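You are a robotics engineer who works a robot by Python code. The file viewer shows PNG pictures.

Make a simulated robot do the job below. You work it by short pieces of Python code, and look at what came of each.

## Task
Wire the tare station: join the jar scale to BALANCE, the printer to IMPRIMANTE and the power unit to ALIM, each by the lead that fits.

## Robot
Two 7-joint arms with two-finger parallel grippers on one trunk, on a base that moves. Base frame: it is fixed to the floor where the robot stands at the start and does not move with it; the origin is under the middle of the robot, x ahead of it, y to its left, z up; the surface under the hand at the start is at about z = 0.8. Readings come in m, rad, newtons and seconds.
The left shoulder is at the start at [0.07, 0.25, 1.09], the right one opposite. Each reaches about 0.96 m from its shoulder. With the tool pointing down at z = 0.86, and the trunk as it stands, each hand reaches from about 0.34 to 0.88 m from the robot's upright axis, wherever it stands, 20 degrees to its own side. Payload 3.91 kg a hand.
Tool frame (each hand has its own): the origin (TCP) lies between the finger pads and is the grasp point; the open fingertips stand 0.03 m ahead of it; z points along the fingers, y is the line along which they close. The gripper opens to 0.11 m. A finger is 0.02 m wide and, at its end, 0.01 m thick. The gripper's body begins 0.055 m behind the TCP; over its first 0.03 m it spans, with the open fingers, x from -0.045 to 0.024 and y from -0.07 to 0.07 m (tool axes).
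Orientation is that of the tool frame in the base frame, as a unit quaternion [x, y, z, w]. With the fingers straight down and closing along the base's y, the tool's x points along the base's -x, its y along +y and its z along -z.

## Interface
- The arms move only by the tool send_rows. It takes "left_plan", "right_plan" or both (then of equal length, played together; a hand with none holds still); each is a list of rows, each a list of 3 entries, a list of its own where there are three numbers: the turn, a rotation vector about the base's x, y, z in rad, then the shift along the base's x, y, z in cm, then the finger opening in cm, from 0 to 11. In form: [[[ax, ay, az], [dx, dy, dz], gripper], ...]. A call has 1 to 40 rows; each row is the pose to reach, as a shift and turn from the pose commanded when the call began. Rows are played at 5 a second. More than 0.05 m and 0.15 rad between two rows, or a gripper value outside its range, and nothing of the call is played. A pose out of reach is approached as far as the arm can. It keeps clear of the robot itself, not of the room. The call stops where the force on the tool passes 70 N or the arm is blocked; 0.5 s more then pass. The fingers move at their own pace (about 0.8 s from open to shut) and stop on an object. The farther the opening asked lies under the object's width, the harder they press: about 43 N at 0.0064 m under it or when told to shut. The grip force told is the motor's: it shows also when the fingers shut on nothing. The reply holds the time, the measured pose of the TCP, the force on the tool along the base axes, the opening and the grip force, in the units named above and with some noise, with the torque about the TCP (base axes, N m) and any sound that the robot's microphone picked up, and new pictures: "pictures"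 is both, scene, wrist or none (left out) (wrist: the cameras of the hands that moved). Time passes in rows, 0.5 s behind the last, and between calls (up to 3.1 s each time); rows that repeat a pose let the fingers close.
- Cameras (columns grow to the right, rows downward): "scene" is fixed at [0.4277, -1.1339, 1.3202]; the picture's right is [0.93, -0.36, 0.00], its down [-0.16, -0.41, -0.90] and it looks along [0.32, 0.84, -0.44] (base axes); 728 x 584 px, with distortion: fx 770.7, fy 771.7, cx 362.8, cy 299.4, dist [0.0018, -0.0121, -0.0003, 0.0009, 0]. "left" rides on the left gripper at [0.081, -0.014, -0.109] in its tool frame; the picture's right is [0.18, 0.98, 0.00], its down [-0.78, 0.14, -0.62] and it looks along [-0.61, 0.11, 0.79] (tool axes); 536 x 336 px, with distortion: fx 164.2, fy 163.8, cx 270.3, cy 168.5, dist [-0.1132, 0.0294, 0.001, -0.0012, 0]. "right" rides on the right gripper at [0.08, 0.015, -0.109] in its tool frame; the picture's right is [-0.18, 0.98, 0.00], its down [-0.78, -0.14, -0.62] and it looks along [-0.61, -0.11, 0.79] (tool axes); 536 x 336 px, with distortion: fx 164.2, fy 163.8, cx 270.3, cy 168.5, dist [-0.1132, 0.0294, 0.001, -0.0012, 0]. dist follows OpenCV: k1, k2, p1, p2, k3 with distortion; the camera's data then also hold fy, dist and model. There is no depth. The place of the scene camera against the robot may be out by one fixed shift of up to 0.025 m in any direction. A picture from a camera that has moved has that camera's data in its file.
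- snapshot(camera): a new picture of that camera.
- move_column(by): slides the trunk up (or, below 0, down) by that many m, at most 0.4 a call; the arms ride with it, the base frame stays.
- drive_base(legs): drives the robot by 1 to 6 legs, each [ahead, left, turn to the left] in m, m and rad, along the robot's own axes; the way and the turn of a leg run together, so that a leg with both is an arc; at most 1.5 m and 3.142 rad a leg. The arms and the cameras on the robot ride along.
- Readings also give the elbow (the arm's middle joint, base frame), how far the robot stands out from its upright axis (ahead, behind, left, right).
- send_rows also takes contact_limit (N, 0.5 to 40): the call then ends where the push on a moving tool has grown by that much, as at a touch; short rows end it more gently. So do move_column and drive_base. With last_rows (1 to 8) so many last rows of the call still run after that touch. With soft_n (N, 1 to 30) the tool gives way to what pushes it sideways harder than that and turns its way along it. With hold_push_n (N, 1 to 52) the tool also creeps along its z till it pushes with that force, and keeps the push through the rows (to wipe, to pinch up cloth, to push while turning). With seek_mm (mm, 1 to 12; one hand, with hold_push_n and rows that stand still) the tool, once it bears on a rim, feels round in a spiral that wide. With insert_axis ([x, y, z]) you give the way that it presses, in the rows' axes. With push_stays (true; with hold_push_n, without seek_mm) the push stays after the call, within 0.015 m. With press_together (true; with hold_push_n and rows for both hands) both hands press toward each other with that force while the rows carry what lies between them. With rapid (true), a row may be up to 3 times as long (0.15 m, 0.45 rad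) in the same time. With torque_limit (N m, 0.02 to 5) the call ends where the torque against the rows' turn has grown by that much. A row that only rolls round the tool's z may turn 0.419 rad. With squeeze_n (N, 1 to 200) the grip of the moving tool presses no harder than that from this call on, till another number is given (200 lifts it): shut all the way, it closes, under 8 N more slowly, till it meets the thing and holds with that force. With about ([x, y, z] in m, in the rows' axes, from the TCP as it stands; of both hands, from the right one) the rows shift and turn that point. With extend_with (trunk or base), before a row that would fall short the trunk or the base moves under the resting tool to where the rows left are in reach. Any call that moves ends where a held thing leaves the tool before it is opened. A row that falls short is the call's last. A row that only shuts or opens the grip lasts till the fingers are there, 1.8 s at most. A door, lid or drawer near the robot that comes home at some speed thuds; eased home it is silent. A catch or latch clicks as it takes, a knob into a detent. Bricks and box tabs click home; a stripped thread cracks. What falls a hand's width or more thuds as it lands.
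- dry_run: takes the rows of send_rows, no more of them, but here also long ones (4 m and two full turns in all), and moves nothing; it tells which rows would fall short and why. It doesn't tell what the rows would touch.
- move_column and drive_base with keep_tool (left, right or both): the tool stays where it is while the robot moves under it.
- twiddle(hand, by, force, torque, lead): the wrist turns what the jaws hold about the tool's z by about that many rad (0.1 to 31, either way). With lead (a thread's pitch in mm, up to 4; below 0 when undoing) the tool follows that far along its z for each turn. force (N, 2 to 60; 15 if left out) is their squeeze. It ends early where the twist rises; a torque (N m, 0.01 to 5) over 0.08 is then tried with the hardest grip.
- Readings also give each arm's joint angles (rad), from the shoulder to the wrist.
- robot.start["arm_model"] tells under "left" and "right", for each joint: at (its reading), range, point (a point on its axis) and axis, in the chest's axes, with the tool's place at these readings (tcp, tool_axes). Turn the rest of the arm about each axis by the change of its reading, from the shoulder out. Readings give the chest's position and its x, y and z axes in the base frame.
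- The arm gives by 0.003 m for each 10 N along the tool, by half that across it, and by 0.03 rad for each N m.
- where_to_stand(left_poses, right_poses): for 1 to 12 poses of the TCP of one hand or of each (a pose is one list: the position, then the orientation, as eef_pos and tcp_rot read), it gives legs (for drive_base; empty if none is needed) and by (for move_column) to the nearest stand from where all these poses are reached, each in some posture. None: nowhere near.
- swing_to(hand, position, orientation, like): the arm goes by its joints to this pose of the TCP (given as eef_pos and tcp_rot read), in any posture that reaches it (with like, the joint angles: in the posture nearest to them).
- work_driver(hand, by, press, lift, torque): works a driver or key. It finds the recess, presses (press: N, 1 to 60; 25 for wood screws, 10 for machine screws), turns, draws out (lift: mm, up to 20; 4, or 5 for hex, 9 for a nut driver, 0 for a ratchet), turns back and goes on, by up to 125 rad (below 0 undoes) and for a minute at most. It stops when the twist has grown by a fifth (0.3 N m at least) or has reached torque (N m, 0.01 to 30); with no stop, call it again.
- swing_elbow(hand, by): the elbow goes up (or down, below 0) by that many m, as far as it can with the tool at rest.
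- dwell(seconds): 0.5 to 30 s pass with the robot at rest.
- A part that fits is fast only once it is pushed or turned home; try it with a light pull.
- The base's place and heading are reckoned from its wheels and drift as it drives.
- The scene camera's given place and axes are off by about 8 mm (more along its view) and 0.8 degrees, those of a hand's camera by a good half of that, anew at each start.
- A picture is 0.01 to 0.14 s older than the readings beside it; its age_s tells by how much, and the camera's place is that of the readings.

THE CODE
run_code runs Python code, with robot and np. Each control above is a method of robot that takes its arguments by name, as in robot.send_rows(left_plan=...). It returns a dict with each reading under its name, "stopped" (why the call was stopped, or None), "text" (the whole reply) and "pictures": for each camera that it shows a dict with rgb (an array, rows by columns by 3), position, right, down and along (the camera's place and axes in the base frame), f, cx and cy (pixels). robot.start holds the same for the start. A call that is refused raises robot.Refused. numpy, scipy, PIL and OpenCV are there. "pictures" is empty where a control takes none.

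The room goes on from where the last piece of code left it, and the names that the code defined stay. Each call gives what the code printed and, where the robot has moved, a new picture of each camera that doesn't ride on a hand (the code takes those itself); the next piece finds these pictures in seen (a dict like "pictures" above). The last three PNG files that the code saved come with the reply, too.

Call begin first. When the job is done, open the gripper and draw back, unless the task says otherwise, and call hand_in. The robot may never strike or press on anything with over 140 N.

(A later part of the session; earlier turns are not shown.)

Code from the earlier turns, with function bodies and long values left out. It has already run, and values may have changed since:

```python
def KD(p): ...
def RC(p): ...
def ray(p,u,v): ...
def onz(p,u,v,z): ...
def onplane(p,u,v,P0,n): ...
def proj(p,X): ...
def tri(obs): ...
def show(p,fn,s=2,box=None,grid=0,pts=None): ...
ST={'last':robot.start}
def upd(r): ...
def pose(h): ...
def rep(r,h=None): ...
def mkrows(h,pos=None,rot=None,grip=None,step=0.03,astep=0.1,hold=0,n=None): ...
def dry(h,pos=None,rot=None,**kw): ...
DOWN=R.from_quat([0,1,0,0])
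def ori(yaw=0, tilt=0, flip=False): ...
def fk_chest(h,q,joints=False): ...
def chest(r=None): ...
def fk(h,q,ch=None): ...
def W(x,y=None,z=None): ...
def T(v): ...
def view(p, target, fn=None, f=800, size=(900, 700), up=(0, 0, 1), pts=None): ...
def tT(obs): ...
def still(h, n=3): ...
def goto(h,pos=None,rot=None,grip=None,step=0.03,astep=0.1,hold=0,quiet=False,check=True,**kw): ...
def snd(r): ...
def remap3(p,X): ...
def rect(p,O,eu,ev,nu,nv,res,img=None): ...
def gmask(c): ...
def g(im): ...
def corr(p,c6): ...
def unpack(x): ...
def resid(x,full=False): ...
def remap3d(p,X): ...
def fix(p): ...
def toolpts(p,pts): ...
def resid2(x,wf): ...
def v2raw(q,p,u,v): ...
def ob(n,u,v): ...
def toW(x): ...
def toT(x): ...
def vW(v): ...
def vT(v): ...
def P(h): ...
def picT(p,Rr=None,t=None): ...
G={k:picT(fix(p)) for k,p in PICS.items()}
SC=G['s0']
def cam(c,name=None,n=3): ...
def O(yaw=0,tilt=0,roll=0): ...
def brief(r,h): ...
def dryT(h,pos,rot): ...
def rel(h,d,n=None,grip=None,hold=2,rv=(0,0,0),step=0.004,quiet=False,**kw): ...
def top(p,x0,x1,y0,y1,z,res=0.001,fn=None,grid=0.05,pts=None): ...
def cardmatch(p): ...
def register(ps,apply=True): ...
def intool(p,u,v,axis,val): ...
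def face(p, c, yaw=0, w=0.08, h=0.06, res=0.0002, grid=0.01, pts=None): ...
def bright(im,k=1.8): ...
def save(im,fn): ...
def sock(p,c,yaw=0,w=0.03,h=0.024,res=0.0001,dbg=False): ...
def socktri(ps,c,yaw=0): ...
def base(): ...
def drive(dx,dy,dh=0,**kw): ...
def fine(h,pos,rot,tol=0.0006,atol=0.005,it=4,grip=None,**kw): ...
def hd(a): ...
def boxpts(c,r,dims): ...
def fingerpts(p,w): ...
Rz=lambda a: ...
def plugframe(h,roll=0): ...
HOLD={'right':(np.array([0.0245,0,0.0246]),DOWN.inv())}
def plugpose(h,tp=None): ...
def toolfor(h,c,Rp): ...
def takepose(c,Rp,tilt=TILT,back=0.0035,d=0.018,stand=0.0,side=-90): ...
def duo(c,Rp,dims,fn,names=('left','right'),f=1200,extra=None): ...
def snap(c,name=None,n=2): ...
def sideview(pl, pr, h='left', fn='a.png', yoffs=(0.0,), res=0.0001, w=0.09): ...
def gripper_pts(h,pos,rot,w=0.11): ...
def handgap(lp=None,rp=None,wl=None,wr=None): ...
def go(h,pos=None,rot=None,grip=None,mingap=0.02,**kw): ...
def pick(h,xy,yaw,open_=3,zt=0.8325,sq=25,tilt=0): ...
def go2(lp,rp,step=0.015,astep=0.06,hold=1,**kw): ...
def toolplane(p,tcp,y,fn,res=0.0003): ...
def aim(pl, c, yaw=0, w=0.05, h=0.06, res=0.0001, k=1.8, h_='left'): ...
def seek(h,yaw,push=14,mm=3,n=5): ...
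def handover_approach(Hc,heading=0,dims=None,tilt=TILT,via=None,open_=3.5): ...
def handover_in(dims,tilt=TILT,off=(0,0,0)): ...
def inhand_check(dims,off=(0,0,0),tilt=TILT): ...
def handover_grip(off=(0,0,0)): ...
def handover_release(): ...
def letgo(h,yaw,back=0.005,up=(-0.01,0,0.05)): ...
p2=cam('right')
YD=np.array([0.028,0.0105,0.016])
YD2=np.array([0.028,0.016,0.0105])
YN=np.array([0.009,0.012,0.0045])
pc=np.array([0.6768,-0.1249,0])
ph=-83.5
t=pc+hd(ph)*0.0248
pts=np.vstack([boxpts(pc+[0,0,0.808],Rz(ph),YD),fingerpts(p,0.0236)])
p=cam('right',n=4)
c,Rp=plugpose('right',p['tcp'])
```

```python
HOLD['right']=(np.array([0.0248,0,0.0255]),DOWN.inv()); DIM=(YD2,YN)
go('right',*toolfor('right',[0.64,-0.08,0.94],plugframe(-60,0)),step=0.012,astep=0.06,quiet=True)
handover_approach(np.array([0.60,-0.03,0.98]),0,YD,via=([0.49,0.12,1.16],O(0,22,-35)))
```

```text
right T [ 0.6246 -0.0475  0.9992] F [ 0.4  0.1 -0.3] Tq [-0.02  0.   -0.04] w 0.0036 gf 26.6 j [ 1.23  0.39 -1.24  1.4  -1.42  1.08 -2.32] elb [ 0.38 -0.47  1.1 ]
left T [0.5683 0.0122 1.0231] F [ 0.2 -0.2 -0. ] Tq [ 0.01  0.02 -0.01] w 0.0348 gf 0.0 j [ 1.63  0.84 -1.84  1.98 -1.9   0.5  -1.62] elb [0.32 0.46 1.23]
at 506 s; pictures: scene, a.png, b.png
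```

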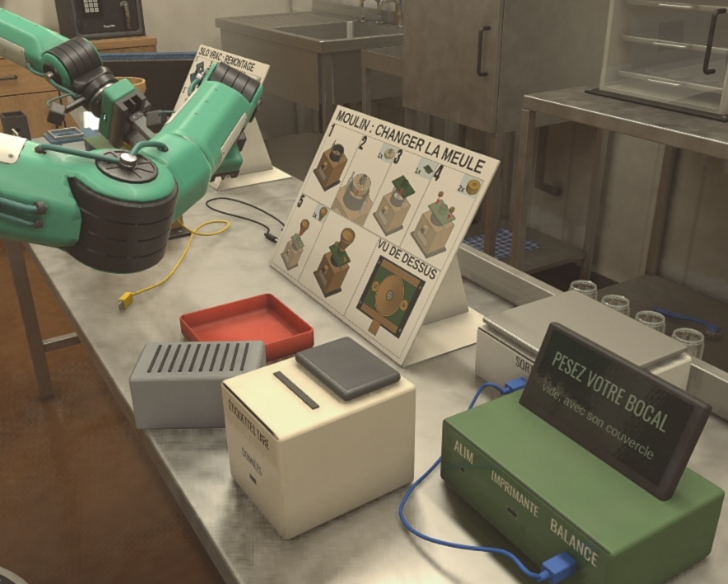

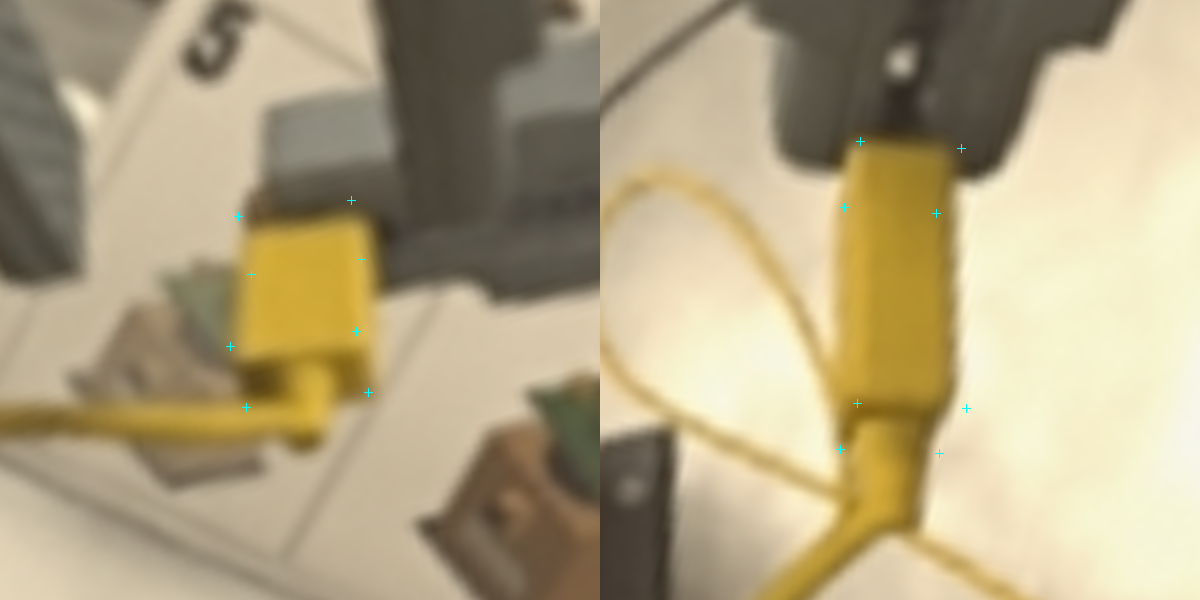

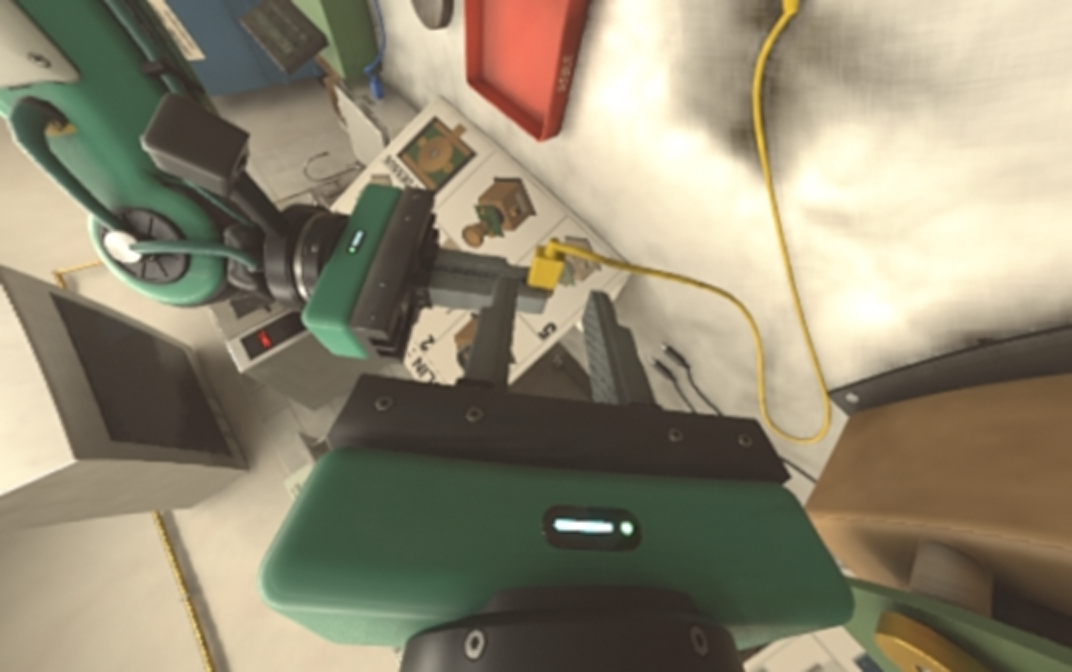

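```python
OFF=np.array([0.0,0.0,0.0005])
handover_in(YD,off=OFF+[-0.001,0,0])
inhand_check(YD,OFF)
```

```text
fine left d mm [1.4 1.4 0.9] drot deg [ 0.18  0.29 -0.11] F [-0.5  0.2 -0.1] it 1
plug in left tool [-0.0036 -0.0012  0.02  ]
plug in left tool [-0.0045 -0.0012  0.0204] by readings [-0.0022 -0.0005  0.021 ] fingertip corner behind body front mm 5.0
at 512 s; pictures: scene, a.png
```

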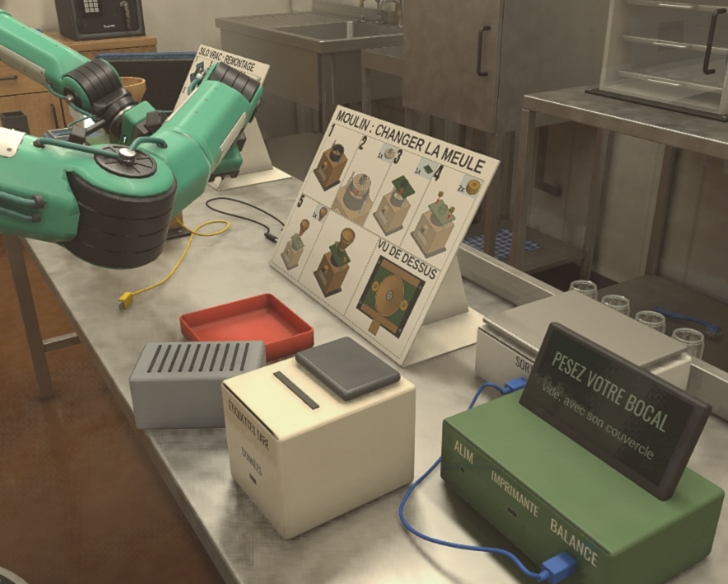

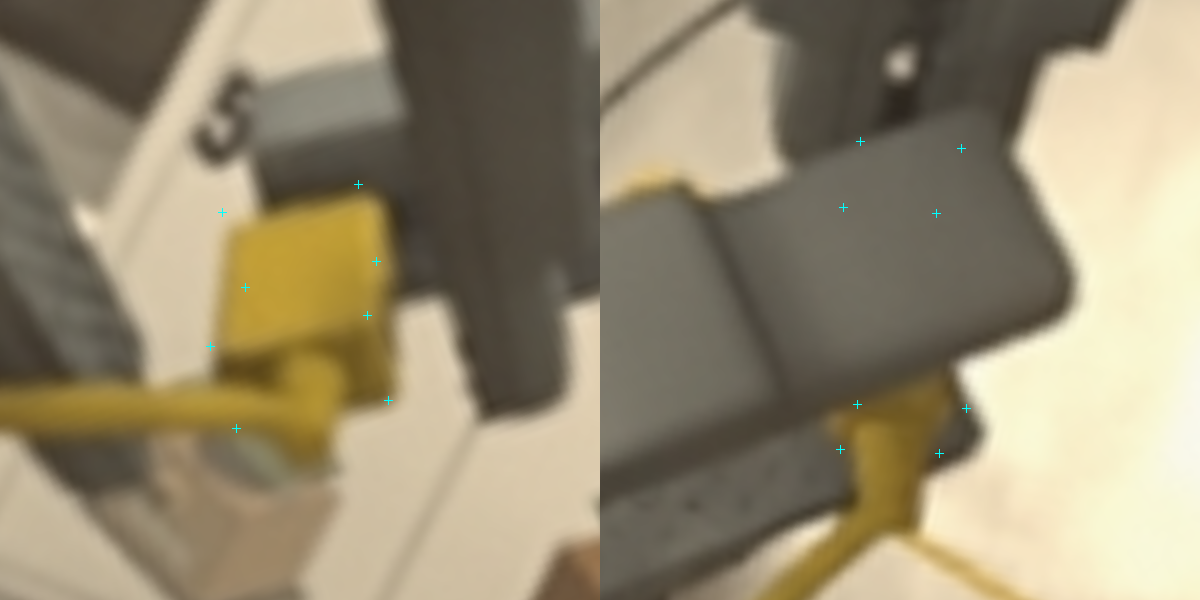

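```python
handover_grip(OFF)
if 0.0135<ST['last']['left_width']<0.018:
    pl,pr=handover_release()
    sideview(pl,pr,fn='b.png',yoffs=(-0.006,-0.018))
```

```text
left T [ 0.5877 -0.0178  0.9922] F [-0.4 -2.   1.6] Tq [-0.05 -0.08 -0.07] w 0.0167 gf 43.2 j [ 1.55  0.74 -1.83  1.88 -1.99  0.47 -1.57] elb [0.35 0.43 1.21]
right T [ 0.6235 -0.0488  0.9983] F [ 0.4  2.  -1.6] Tq [ 0.01 -0.05 -0.06] w 0.0036 gf 26.9 j [ 1.22  0.39 -1.25  1.4  -1.42  1.07 -2.33] elb [ 0.38 -0.47  1.1 ]
[-0.0055 -0.      0.0204] [ 0.0691 -0.3052  0.0874]
right T [ 0.6337 -0.0828  1.0356] F [ 0.3 -0.  -0.2] Tq [0.02 0.02 0.01] w 0.0306 gf 0.0 j [ 1.26  0.44 -1.21  1.41 -1.37  1.14 -2.35] elb [ 0.38 -0.48  1.12]
at 517 s; pictures: scene, a.png, b.png
```

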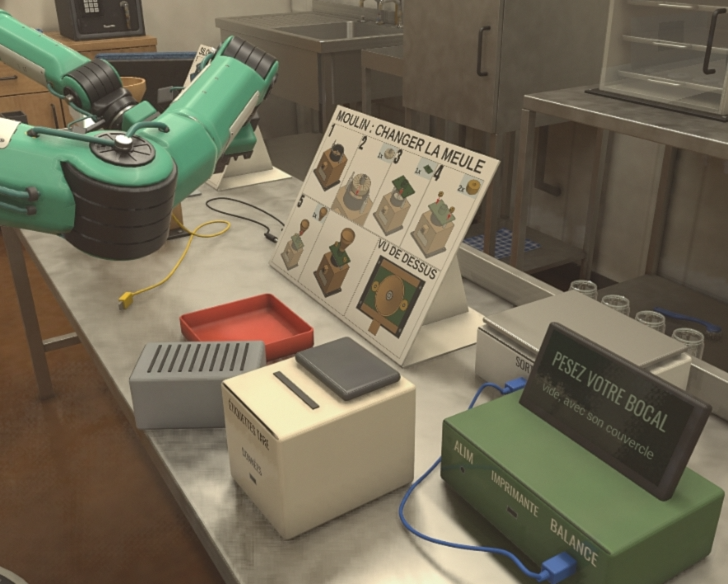

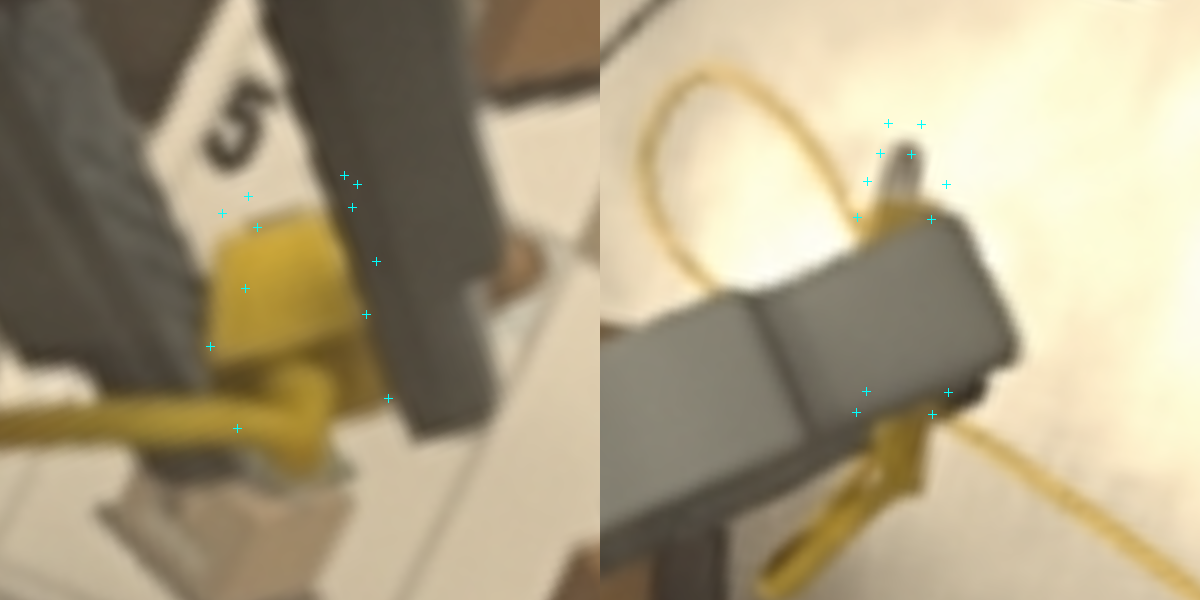

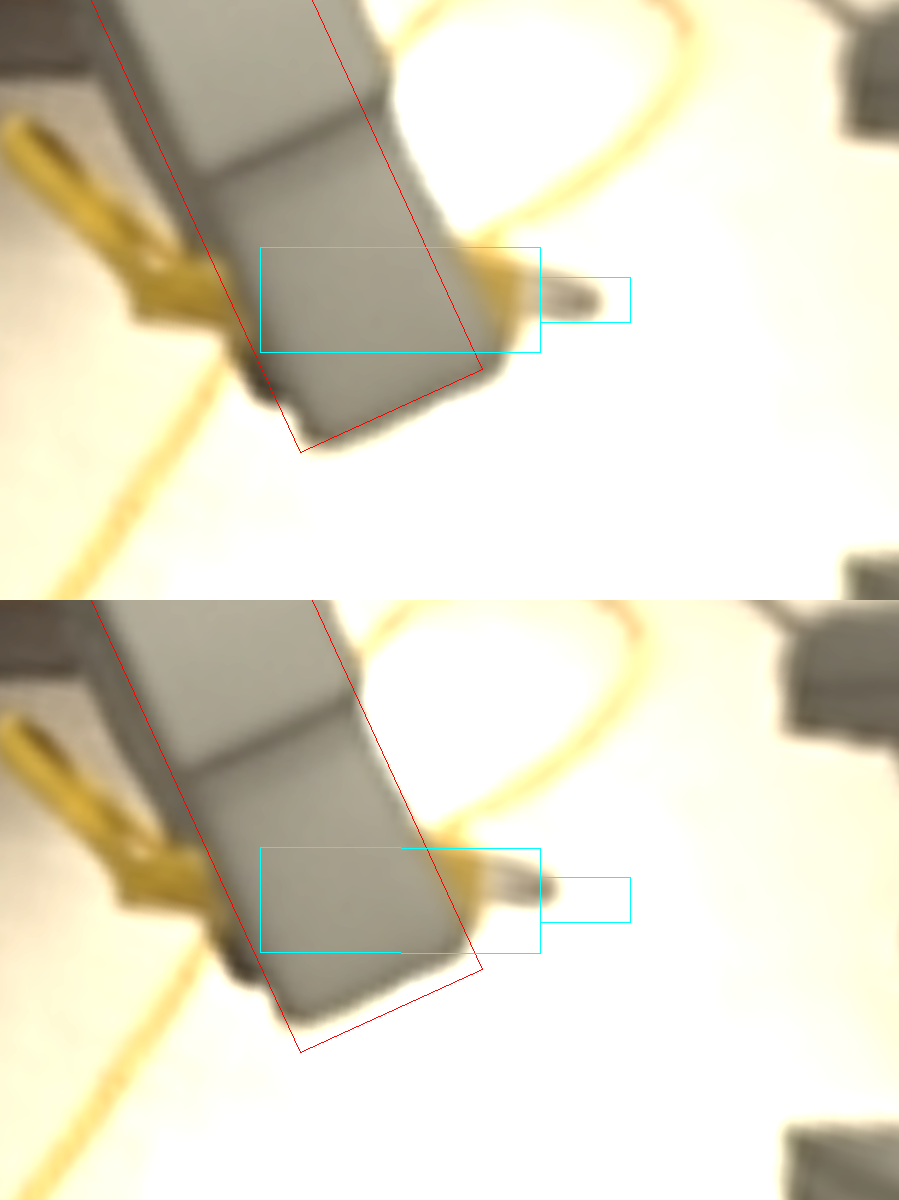

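```python
YD=np.array([0.028,0.0105,0.0175]); YD2=np.array([0.028,0.0175,0.0105]); DIM=(YD2,YN)
HOLD['left']=(HOLD['left'][0]+HOLD['left'][1].apply([-0.001,0,-0.0013]),HOLD['left'][1])
go('right',[0.60,-0.18,1.02],O(-10,0,10),quiet=True)
go('left',*toolfor('left',[0.55,0.10,1.0],plugframe(0,-10)),step=0.012,astep=0.06,quiet=True)
r=upd(robot.swing_elbow(hand='right',by=0.12))
go('right',[0.50,-0.13,0.95],O(-100,0),grip=2.4,quiet=True)
go('right',[0.43,-0.105,0.885],O(-130,0),hold=2); upd(robot.dwell(seconds=0.5)); p=cam('right','ya1',4)
top(p,0.42,0.52,-0.11,-0.01,0.8175,res=0.00015,fn='a.png',grid=0.01)
```

```text
right T [ 0.432  -0.1054  0.8839] F [ 0.1 -0.   0.3] Tq [-0.02  0.01  0.  ] w 0.0244 gf 0.1 j [ 1.79  0.22 -2.23  1.91 -1.56  0.92  0.73] elb [ 0.41 -0.4   1.3 ]
at 529 s; pictures: scene, a.png
```

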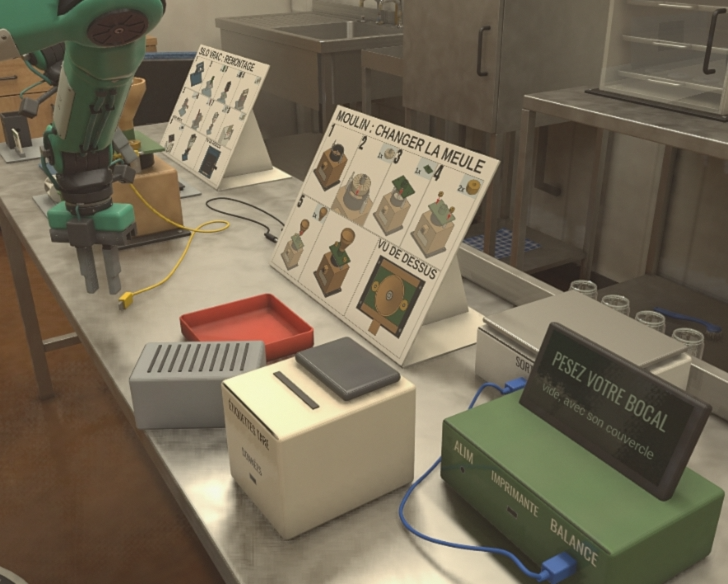

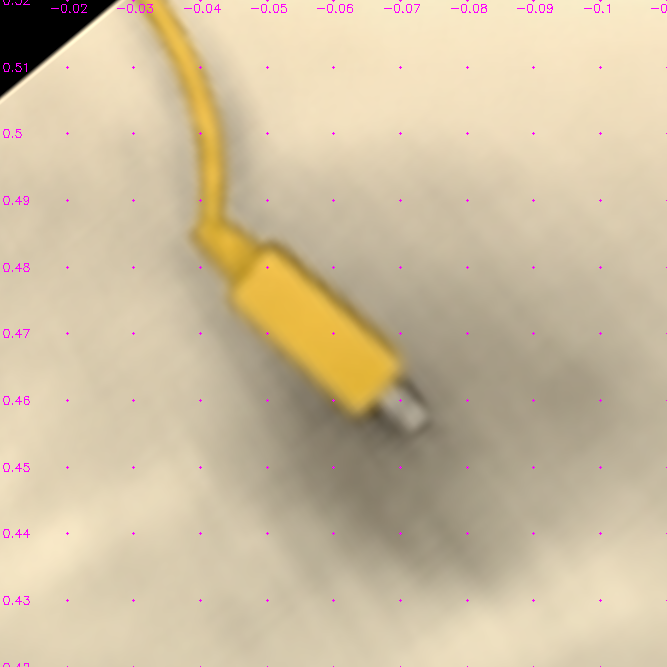

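```python
pc=np.array([0.4703,-0.0573,0]); ph=-133
t=pc+hd(ph)*0.0252
fine('right',t+[0,0,0.852],O(ph,0),it=2)
r=go('right',t+[0,0,0.8325],O(ph,0),step=0.003,hold=2,contact_limit=4); upd(robot.dwell(seconds=0.5))
p=cam('right',n=4)
pts=np.vstack([boxpts(pc+[0,0,0.8087],Rz(ph),YD),fingerpts(p,0.0244)])
view(p,pc+[0,0,0.812]+hd(ph)*0.015,'a.png',f=1500,up=hd(ph),pts=pts); print(p['tcp'][1].inv().apply(pc+[0,0,0.8087]-p['tcp'][0]))
```

```text
fine right d mm [-0.5 -1.3  0.7] drot deg [-0.18 -0.18  0.04] F [-0.4  0.  -0. ] it 2
right T [ 0.4517 -0.0757  0.8354] F [-0.1 -0.2 -0.4] Tq [ 0.01 -0.01  0.  ] w 0.0244 gf 0.0 j [ 1.68  0.13 -2.24  1.74 -1.58  0.91  0.75] elb [ 0.42 -0.37  1.25]
[0.0245 0.0009 0.0258]
at 534 s; pictures: scene, a.png
```

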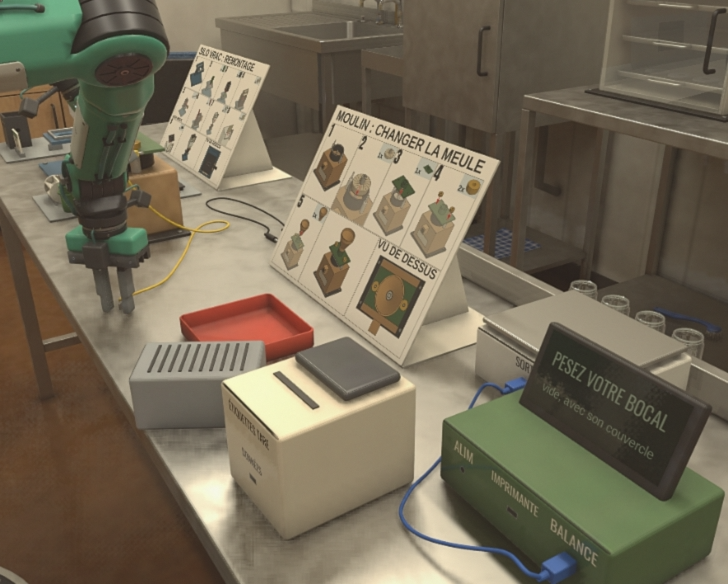

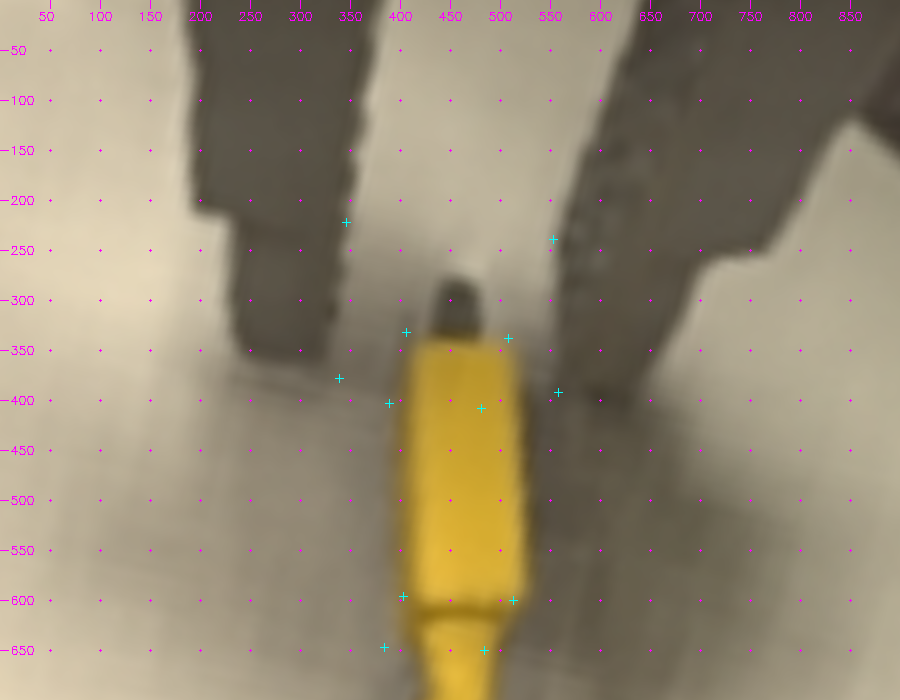

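```python
r=rel('right',list(-hd(ph)*0.0006+[0,0,-0.0015]),step=0.001,hold=3,contact_limit=3)
r=rel('right',[0,0,0],grip=0,hold=6,squeeze_n=30)
HOLD['right']=(np.array([0.025,0,0.0248]),DOWN.inv())
r=rel('right',[0.01,0,0.05],step=0.006,hold=2)
p=cam('right',n=4); c,Rp=plugpose('right',p['tcp']); duo(c,Rp,YD,'a.png',(p,),f=1500)
go('right',*toolfor('right',[0.50,-0.13,0.97],plugframe(-80,0)),step=0.012,astep=0.06,quiet=True)
go2(toolfor('left',[0.52,0.06,1.16],plugframe(0,0)),toolfor('right',[0.52,-0.20,1.16],plugframe(-20,0)))
show(cam('left'),'b.png',2)
```

```text
right T [ 0.4543 -0.0749  0.8327] F [-0.3 -0.1  0.1] Tq [-0.01  0.   -0.03] w 0.0244 gf 0.0 j [ 1.67  0.13 -2.24  1.74 -1.58  0.9   0.75] elb [ 0.43 -0.37  1.25]
right T [ 0.4547 -0.0746  0.8331] F [ 0.1 -0.1  0.4] Tq [0.03 0.   0.01] w 0.0033 gf 26.2 j [ 1.67  0.13 -2.24  1.73 -1.58  0.9   0.75] elb [ 0.42 -0.37  1.25]
right T [ 0.4638 -0.0752  0.882 ] F [-0.3 -0.3  0.3] Tq [-0.02  0.02  0.01] w 0.0033 gf 26.3 j [ 1.74  0.16 -2.18  1.76 -1.5   0.96  0.7 ] elb [ 0.42 -0.38  1.28]
left T [0.5077 0.0586 1.1788] F [ 0.2 -0.2 -0.1] Tq [-0.02 -0.01  0.01] w 0.0167 gf 43.3 j [ 2.12  0.69 -1.85  2.08 -1.59  1.36 -1.75] elb [0.31 0.41 1.39]
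right T [ 0.5424 -0.2089  1.1843] F [ 0.2  0.7 -0.9] Tq [ 0.04 -0.02  0.01] w 0.0033 gf 26.7 j [ 2.05  0.55 -1.83  1.68 -1.18  1.52 -1.74] elb [ 0.34 -0.52  1.38]
at 550 s; pictures: scene, a.png, b.png
```

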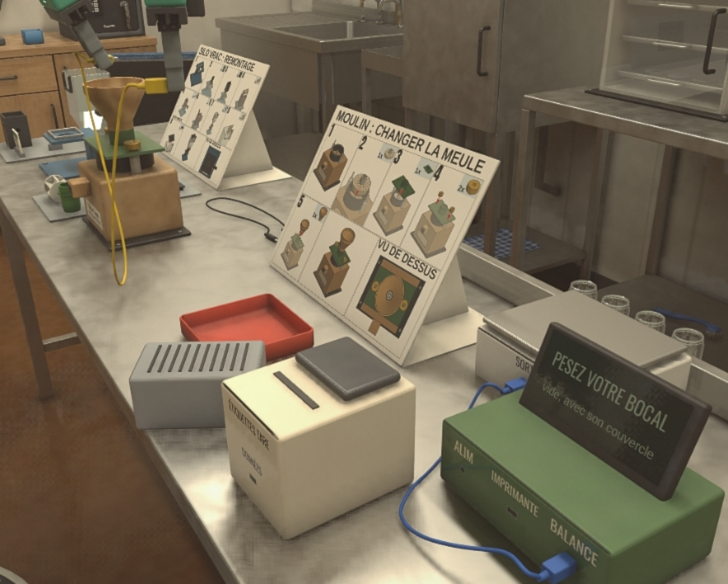

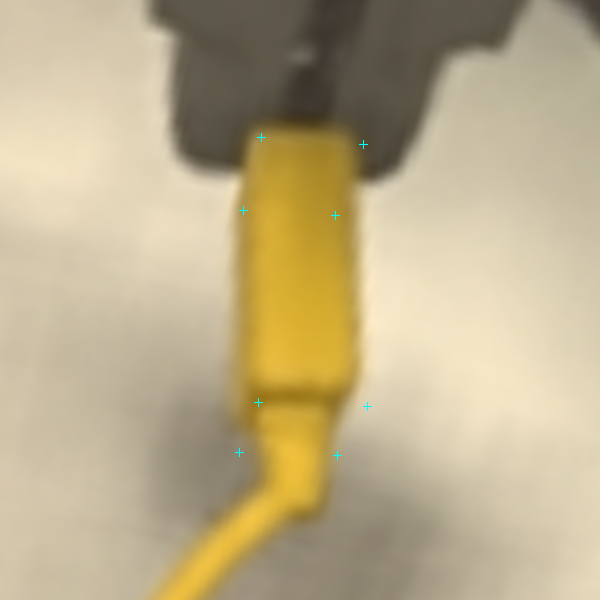

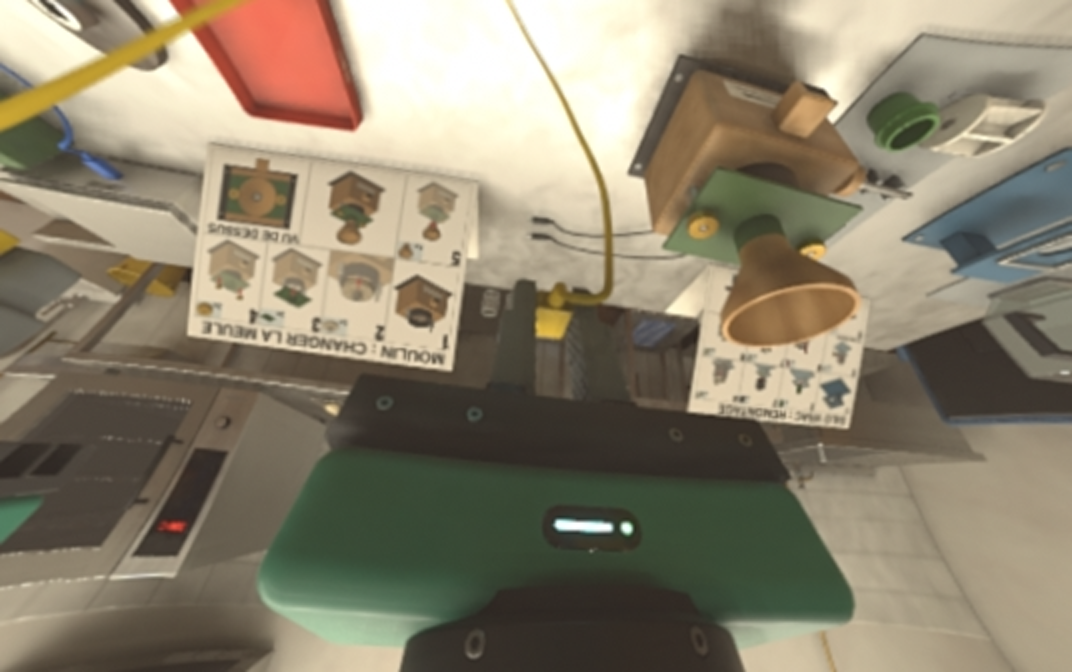

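```python
HOLD['right']=(np.array([0.0238,0,0.0243]),DOWN.inv())
go('right',*toolfor('right',[0.50,-0.38,1.16],plugframe(-20,0)),step=0.015,quiet=True)
r=upd(robot.move_column(by=0.10)); print(r['stopped'],r['chest position'])
s=cam('scene'); show(s,'a.png',2,box=(0,0,400,450))
```

```text
None [-0.0333, -0.0691, 1.3227]
at 556 s; pictures: scene, a.png
```

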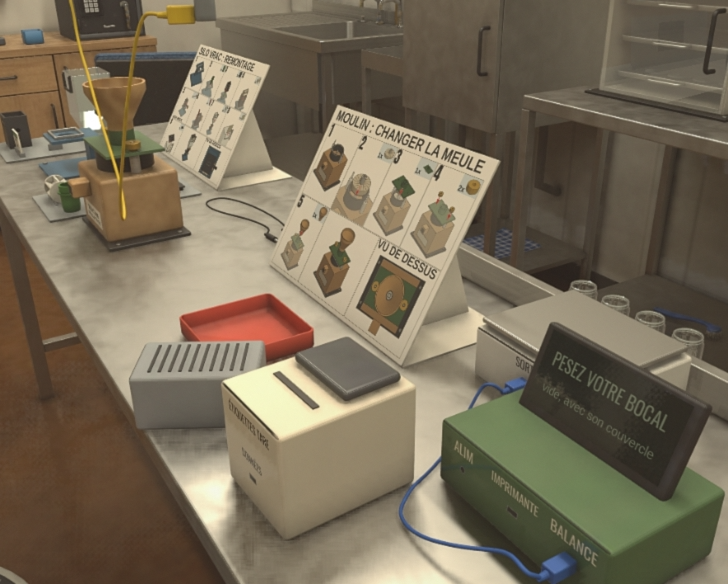

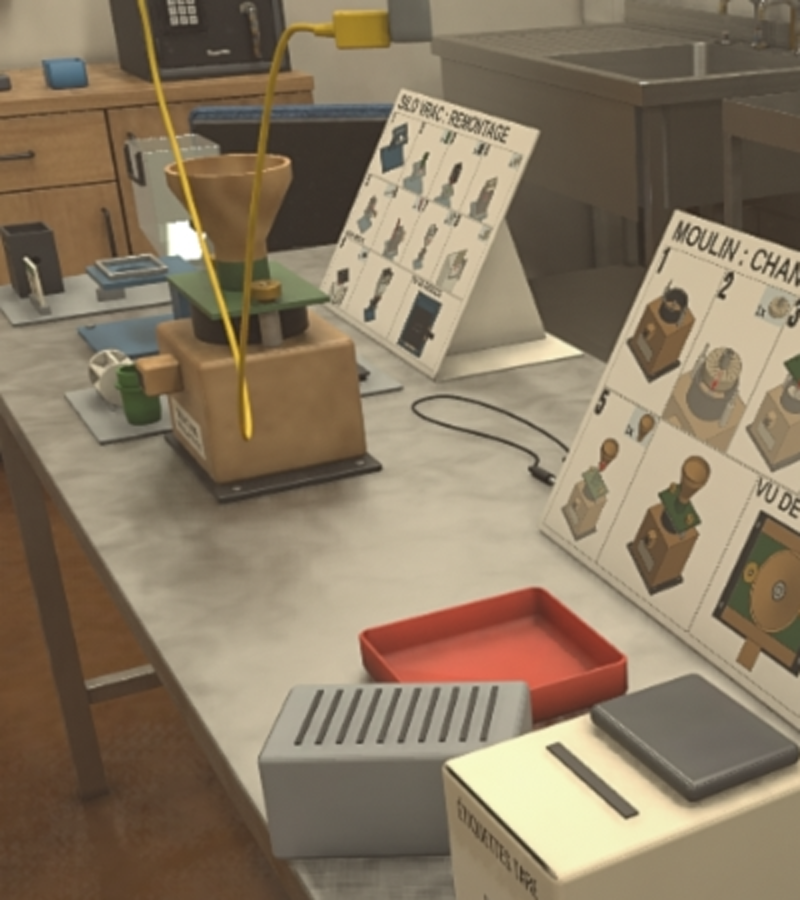

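```python
print(onplane(SC,123,219,[0,-0.16,0],np.array([0,1.,0])))
drive(-0.06,0,0.012); drive(0,-0.63)
upd(robot.dwell(seconds=1.0))
pl=cam('left'); register([pl],False); show(pl,'a.png',2); print(P('left')[0],P('right')[0])
```

```text
[ 0.4605 -0.16    0.9774]
base (array([-0.102 , -0.0731]), np.float64(-0.11163507695482756)) None
base (array([-0.1017, -0.7116]), np.float64(0.5186184976890785)) None
matches [36] dx,dy,dyaw [-0.0051 -0.0031  0.0008] res 0.08638051721391093
[ 0.4428 -0.5683  1.2777] [ 0.4662 -1.0148  1.2832]
at 563 s; pictures: scene, a.png
```

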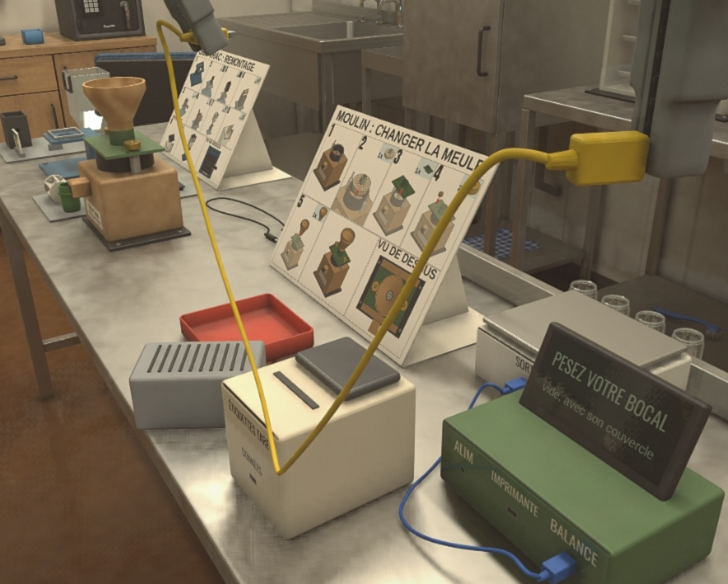

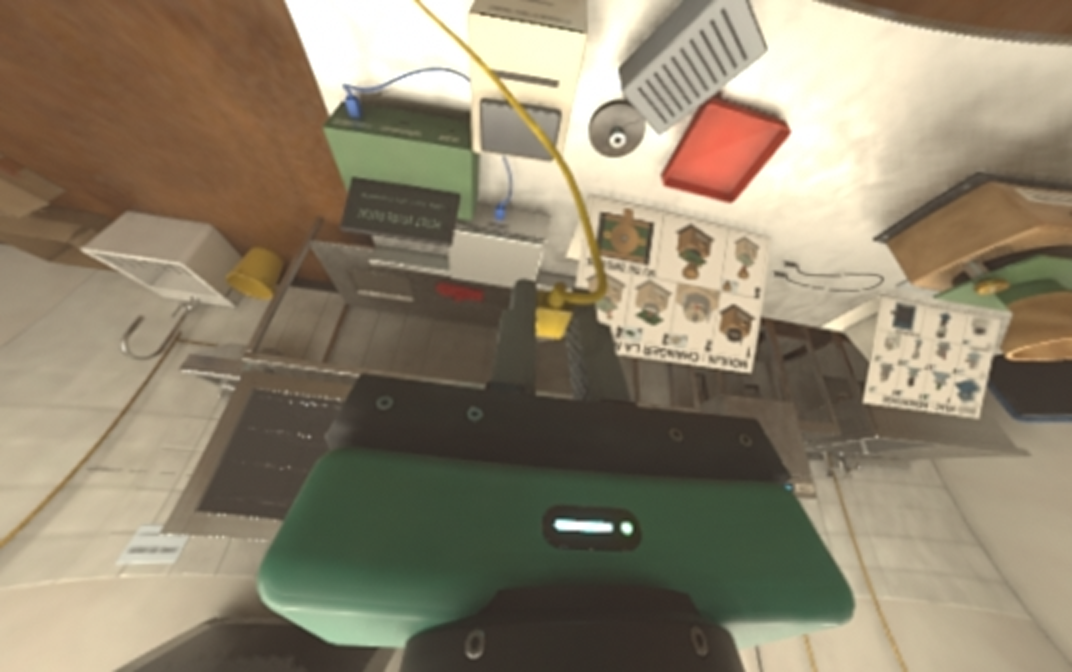

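```python
register([pl],True)
r=upd(robot.move_column(by=-0.10)); print(r['stopped'],r['chest position'])
PY=2.9
go2(toolfor('left',[0.375,-0.60,1.02],plugframe(PY,0)),toolfor('right',[0.52,-0.96,1.22],plugframe(-20,0)))
go('left',*toolfor('left',[0.385,-0.605,0.93],plugframe(PY,0)),step=0.012,hold=2,contact_limit=5)
upd(robot.dwell(seconds=0.5)); pl=cam('left','lp1',4)
go('left',*toolfor('left',[0.400,-0.605,0.838],plugframe(PY,0)),step=0.008,hold=2,contact_limit=4)
upd(robot.dwell(seconds=0.5)); pl=cam('left','lp2',5)
PC=[0.447,-0.603,0.839]
save(np.hstack([aim(G['lp1'],PC,PY,w=0.07,h=0.09,k=1.4),aim(pl,PC,PY,w=0.07,h=0.09,k=1.4)]),'a.png'); show(pl,'b.png',2)
```

```text
matches [36] dx,dy,dyaw [-0.0051 -0.0031  0.0008] res 0.08638051721391093
None [0.0276, -0.707, 1.2231]
left T [ 0.3631 -0.6     1.0344] F [-0.3  0.3 -0.1] Tq [0.02 0.01 0.03] w 0.0167 gf 43.0 j [ 1.93  0.57 -1.98  2.33 -1.93  1.32 -1.28] elb [ 0.3  -0.26  1.34]
right T [ 0.5428 -0.9669  1.243 ] F [-0.1 -0.5 -0.1] Tq [ 0.03  0.05 -0.01] w 0.0033 gf 27.1 j [ 2.1   0.7  -1.84  1.46 -1.19  1.7  -2.06] elb [ 0.25 -1.2   1.38]
left T [ 0.3712 -0.6047  0.95  ] F [0.1 0.2 0.1] Tq [0.   0.01 0.  ] w 0.0167 gf 42.9 j [ 1.76  0.51 -2.1   2.26 -2.18  1.26 -1.18] elb [ 0.32 -0.27  1.28]
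left T [ 0.3886 -0.6072  0.8538] F [-0.1 -0.  -0.3] Tq [-0.01  0.02  0.  ] w 0.0167 gf 43.3 j [ 1.58  0.46 -2.18  2.1  -2.36  1.2  -1.16] elb [ 0.34 -0.29  1.22]
tip [ 0.4086 -0.6016  0.9314] gap 0.0382 hit [ 0.4468 -0.5996  0.9315] plug rpy [-0.5 -0.2  2.9]
tip [ 0.4242 -0.604   0.8373] gap 0.0228 hit [ 0.447  -0.6029  0.8374] plug rpy [ 0.2 -0.   2.8]
at 580 s; pictures: scene, a.png, b.png
```

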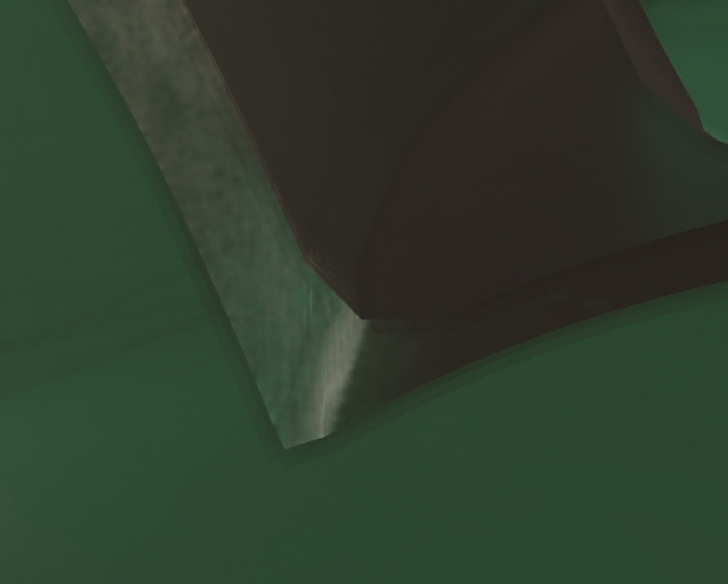

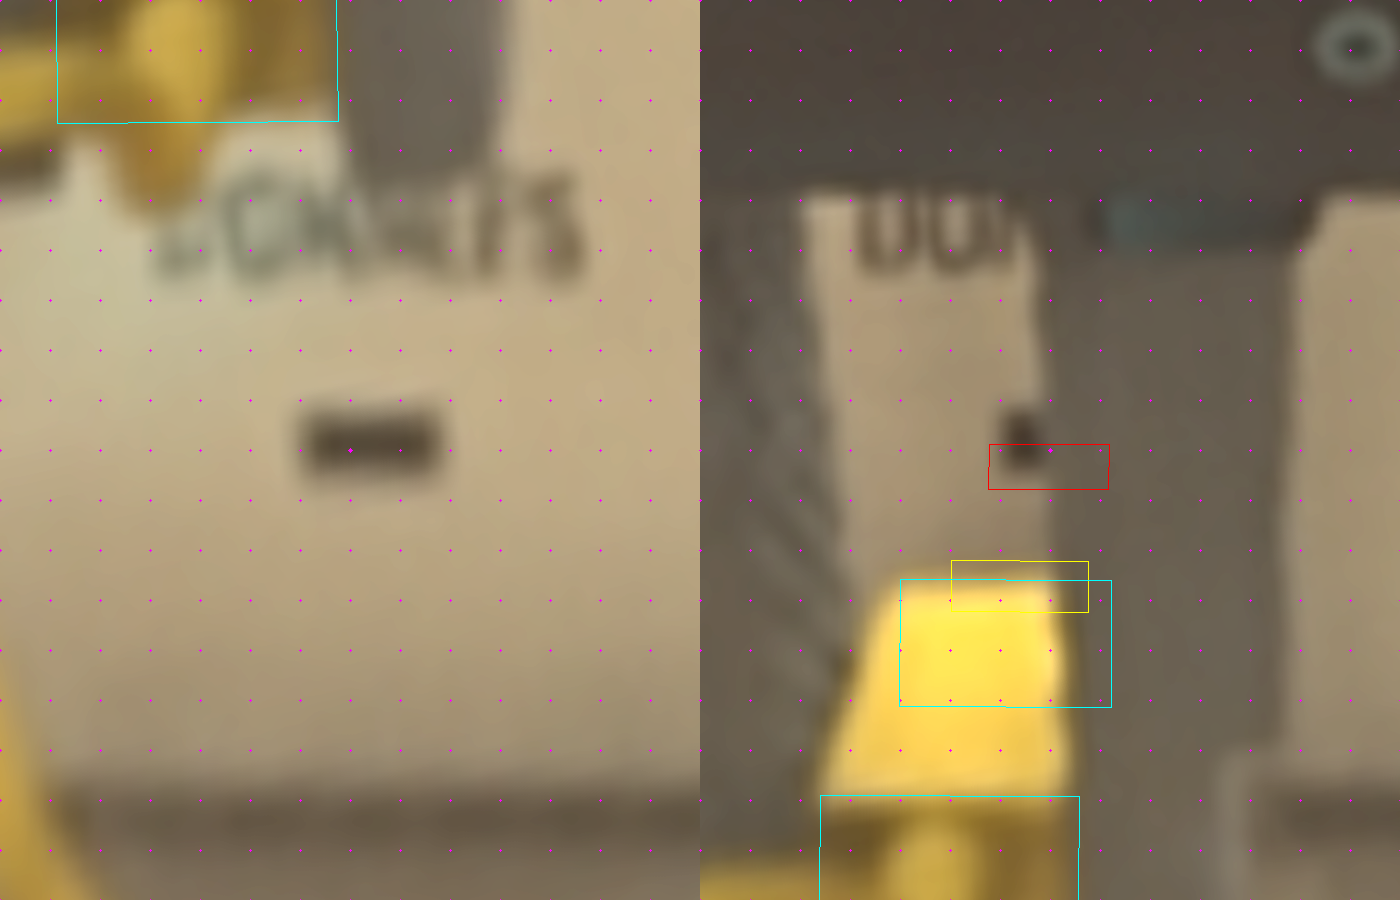

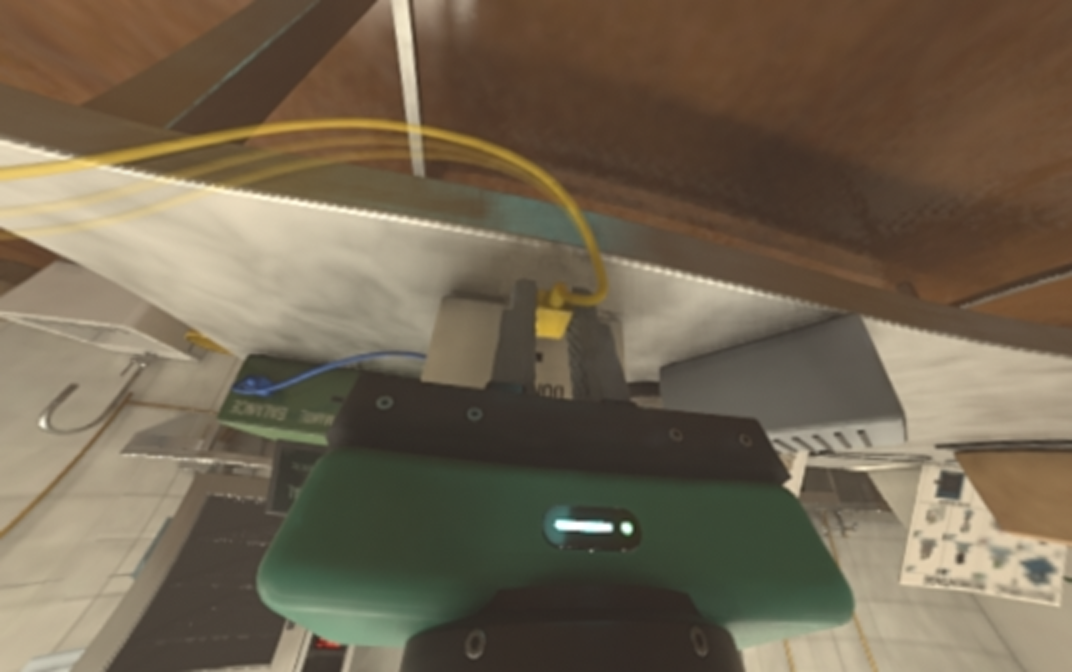

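```python
r=rel('left',list(Rz(PY).apply([0.016,-0.003,0.0027])),step=0.002,hold=3,contact_limit=4)
upd(robot.dwell(seconds=0.5)); pl=cam('left','lp3',5)
save(aim(pl,PC,PY,w=0.07,h=0.09,k=1.3),'a.png')
```

```text
left T [ 0.4044 -0.6091  0.8584] F [-0.1  0.2 -0.1] Tq [ 0.02  0.08 -0.02] w 0.0167 gf 43.1 j [ 1.59  0.45 -2.17  2.06 -2.33  1.17 -1.2 ] elb [ 0.34 -0.3   1.22]
tip [ 0.441  -0.6069  0.8403] gap 0.0062 hit [ 0.4472 -0.6066  0.8403] plug rpy [0.2 0.1 2.8]
at 583 s; pictures: scene, a.png
```

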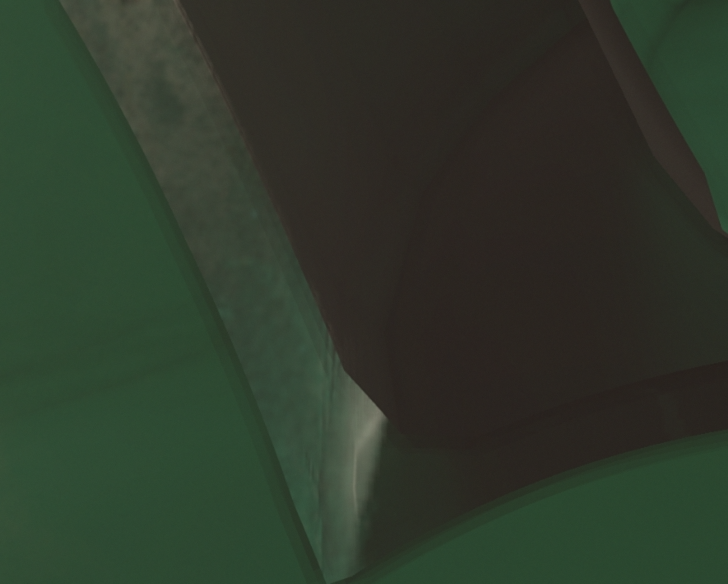

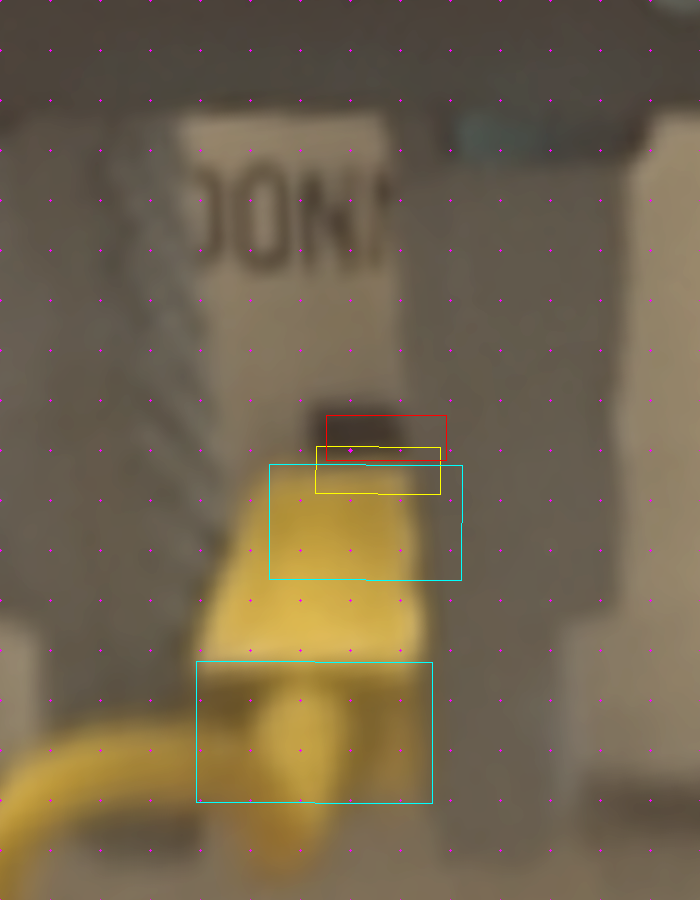

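```python
x0=P('left')[0]
r=rel('left',list(Rz(PY).apply([0.002,0,0.0006])),step=0.001,hold=2,quiet=True)
r=rel('left',list(hd(PY)*0.010),step=0.001,hold=3,contact_limit=5)
print('advance',Rz(PY).inv().apply(P('left')[0]-x0))
upd(robot.dwell(seconds=0.5)); pl=cam('left','lp4',5)
save(aim(pl,PC,PY,w=0.07,h=0.09,k=1.3),'a.png')
```

```text
left T [ 0.4127 -0.6081  0.8578] F [ 0.4 -0.7 -0.8] Tq [-0.04  0.06  0.01] w 0.0167 gf 43.7 j [ 1.6   0.45 -2.18  2.05 -2.32  1.15 -1.21] elb [ 0.34 -0.3   1.23]
STOPPED stopped in row 7 (left hand): the force on the tool changed by as much as was asked; the commanded pose now lies on the row's line, as far along as the tool got
advance [ 0.0083  0.0006 -0.0005]
tip [ 0.4465 -0.6061  0.8385] gap 0.0007 hit [ 0.4472 -0.606   0.8385] plug rpy [0.4 0.2 2.9]
at 587 s; pictures: scene, a.png
```

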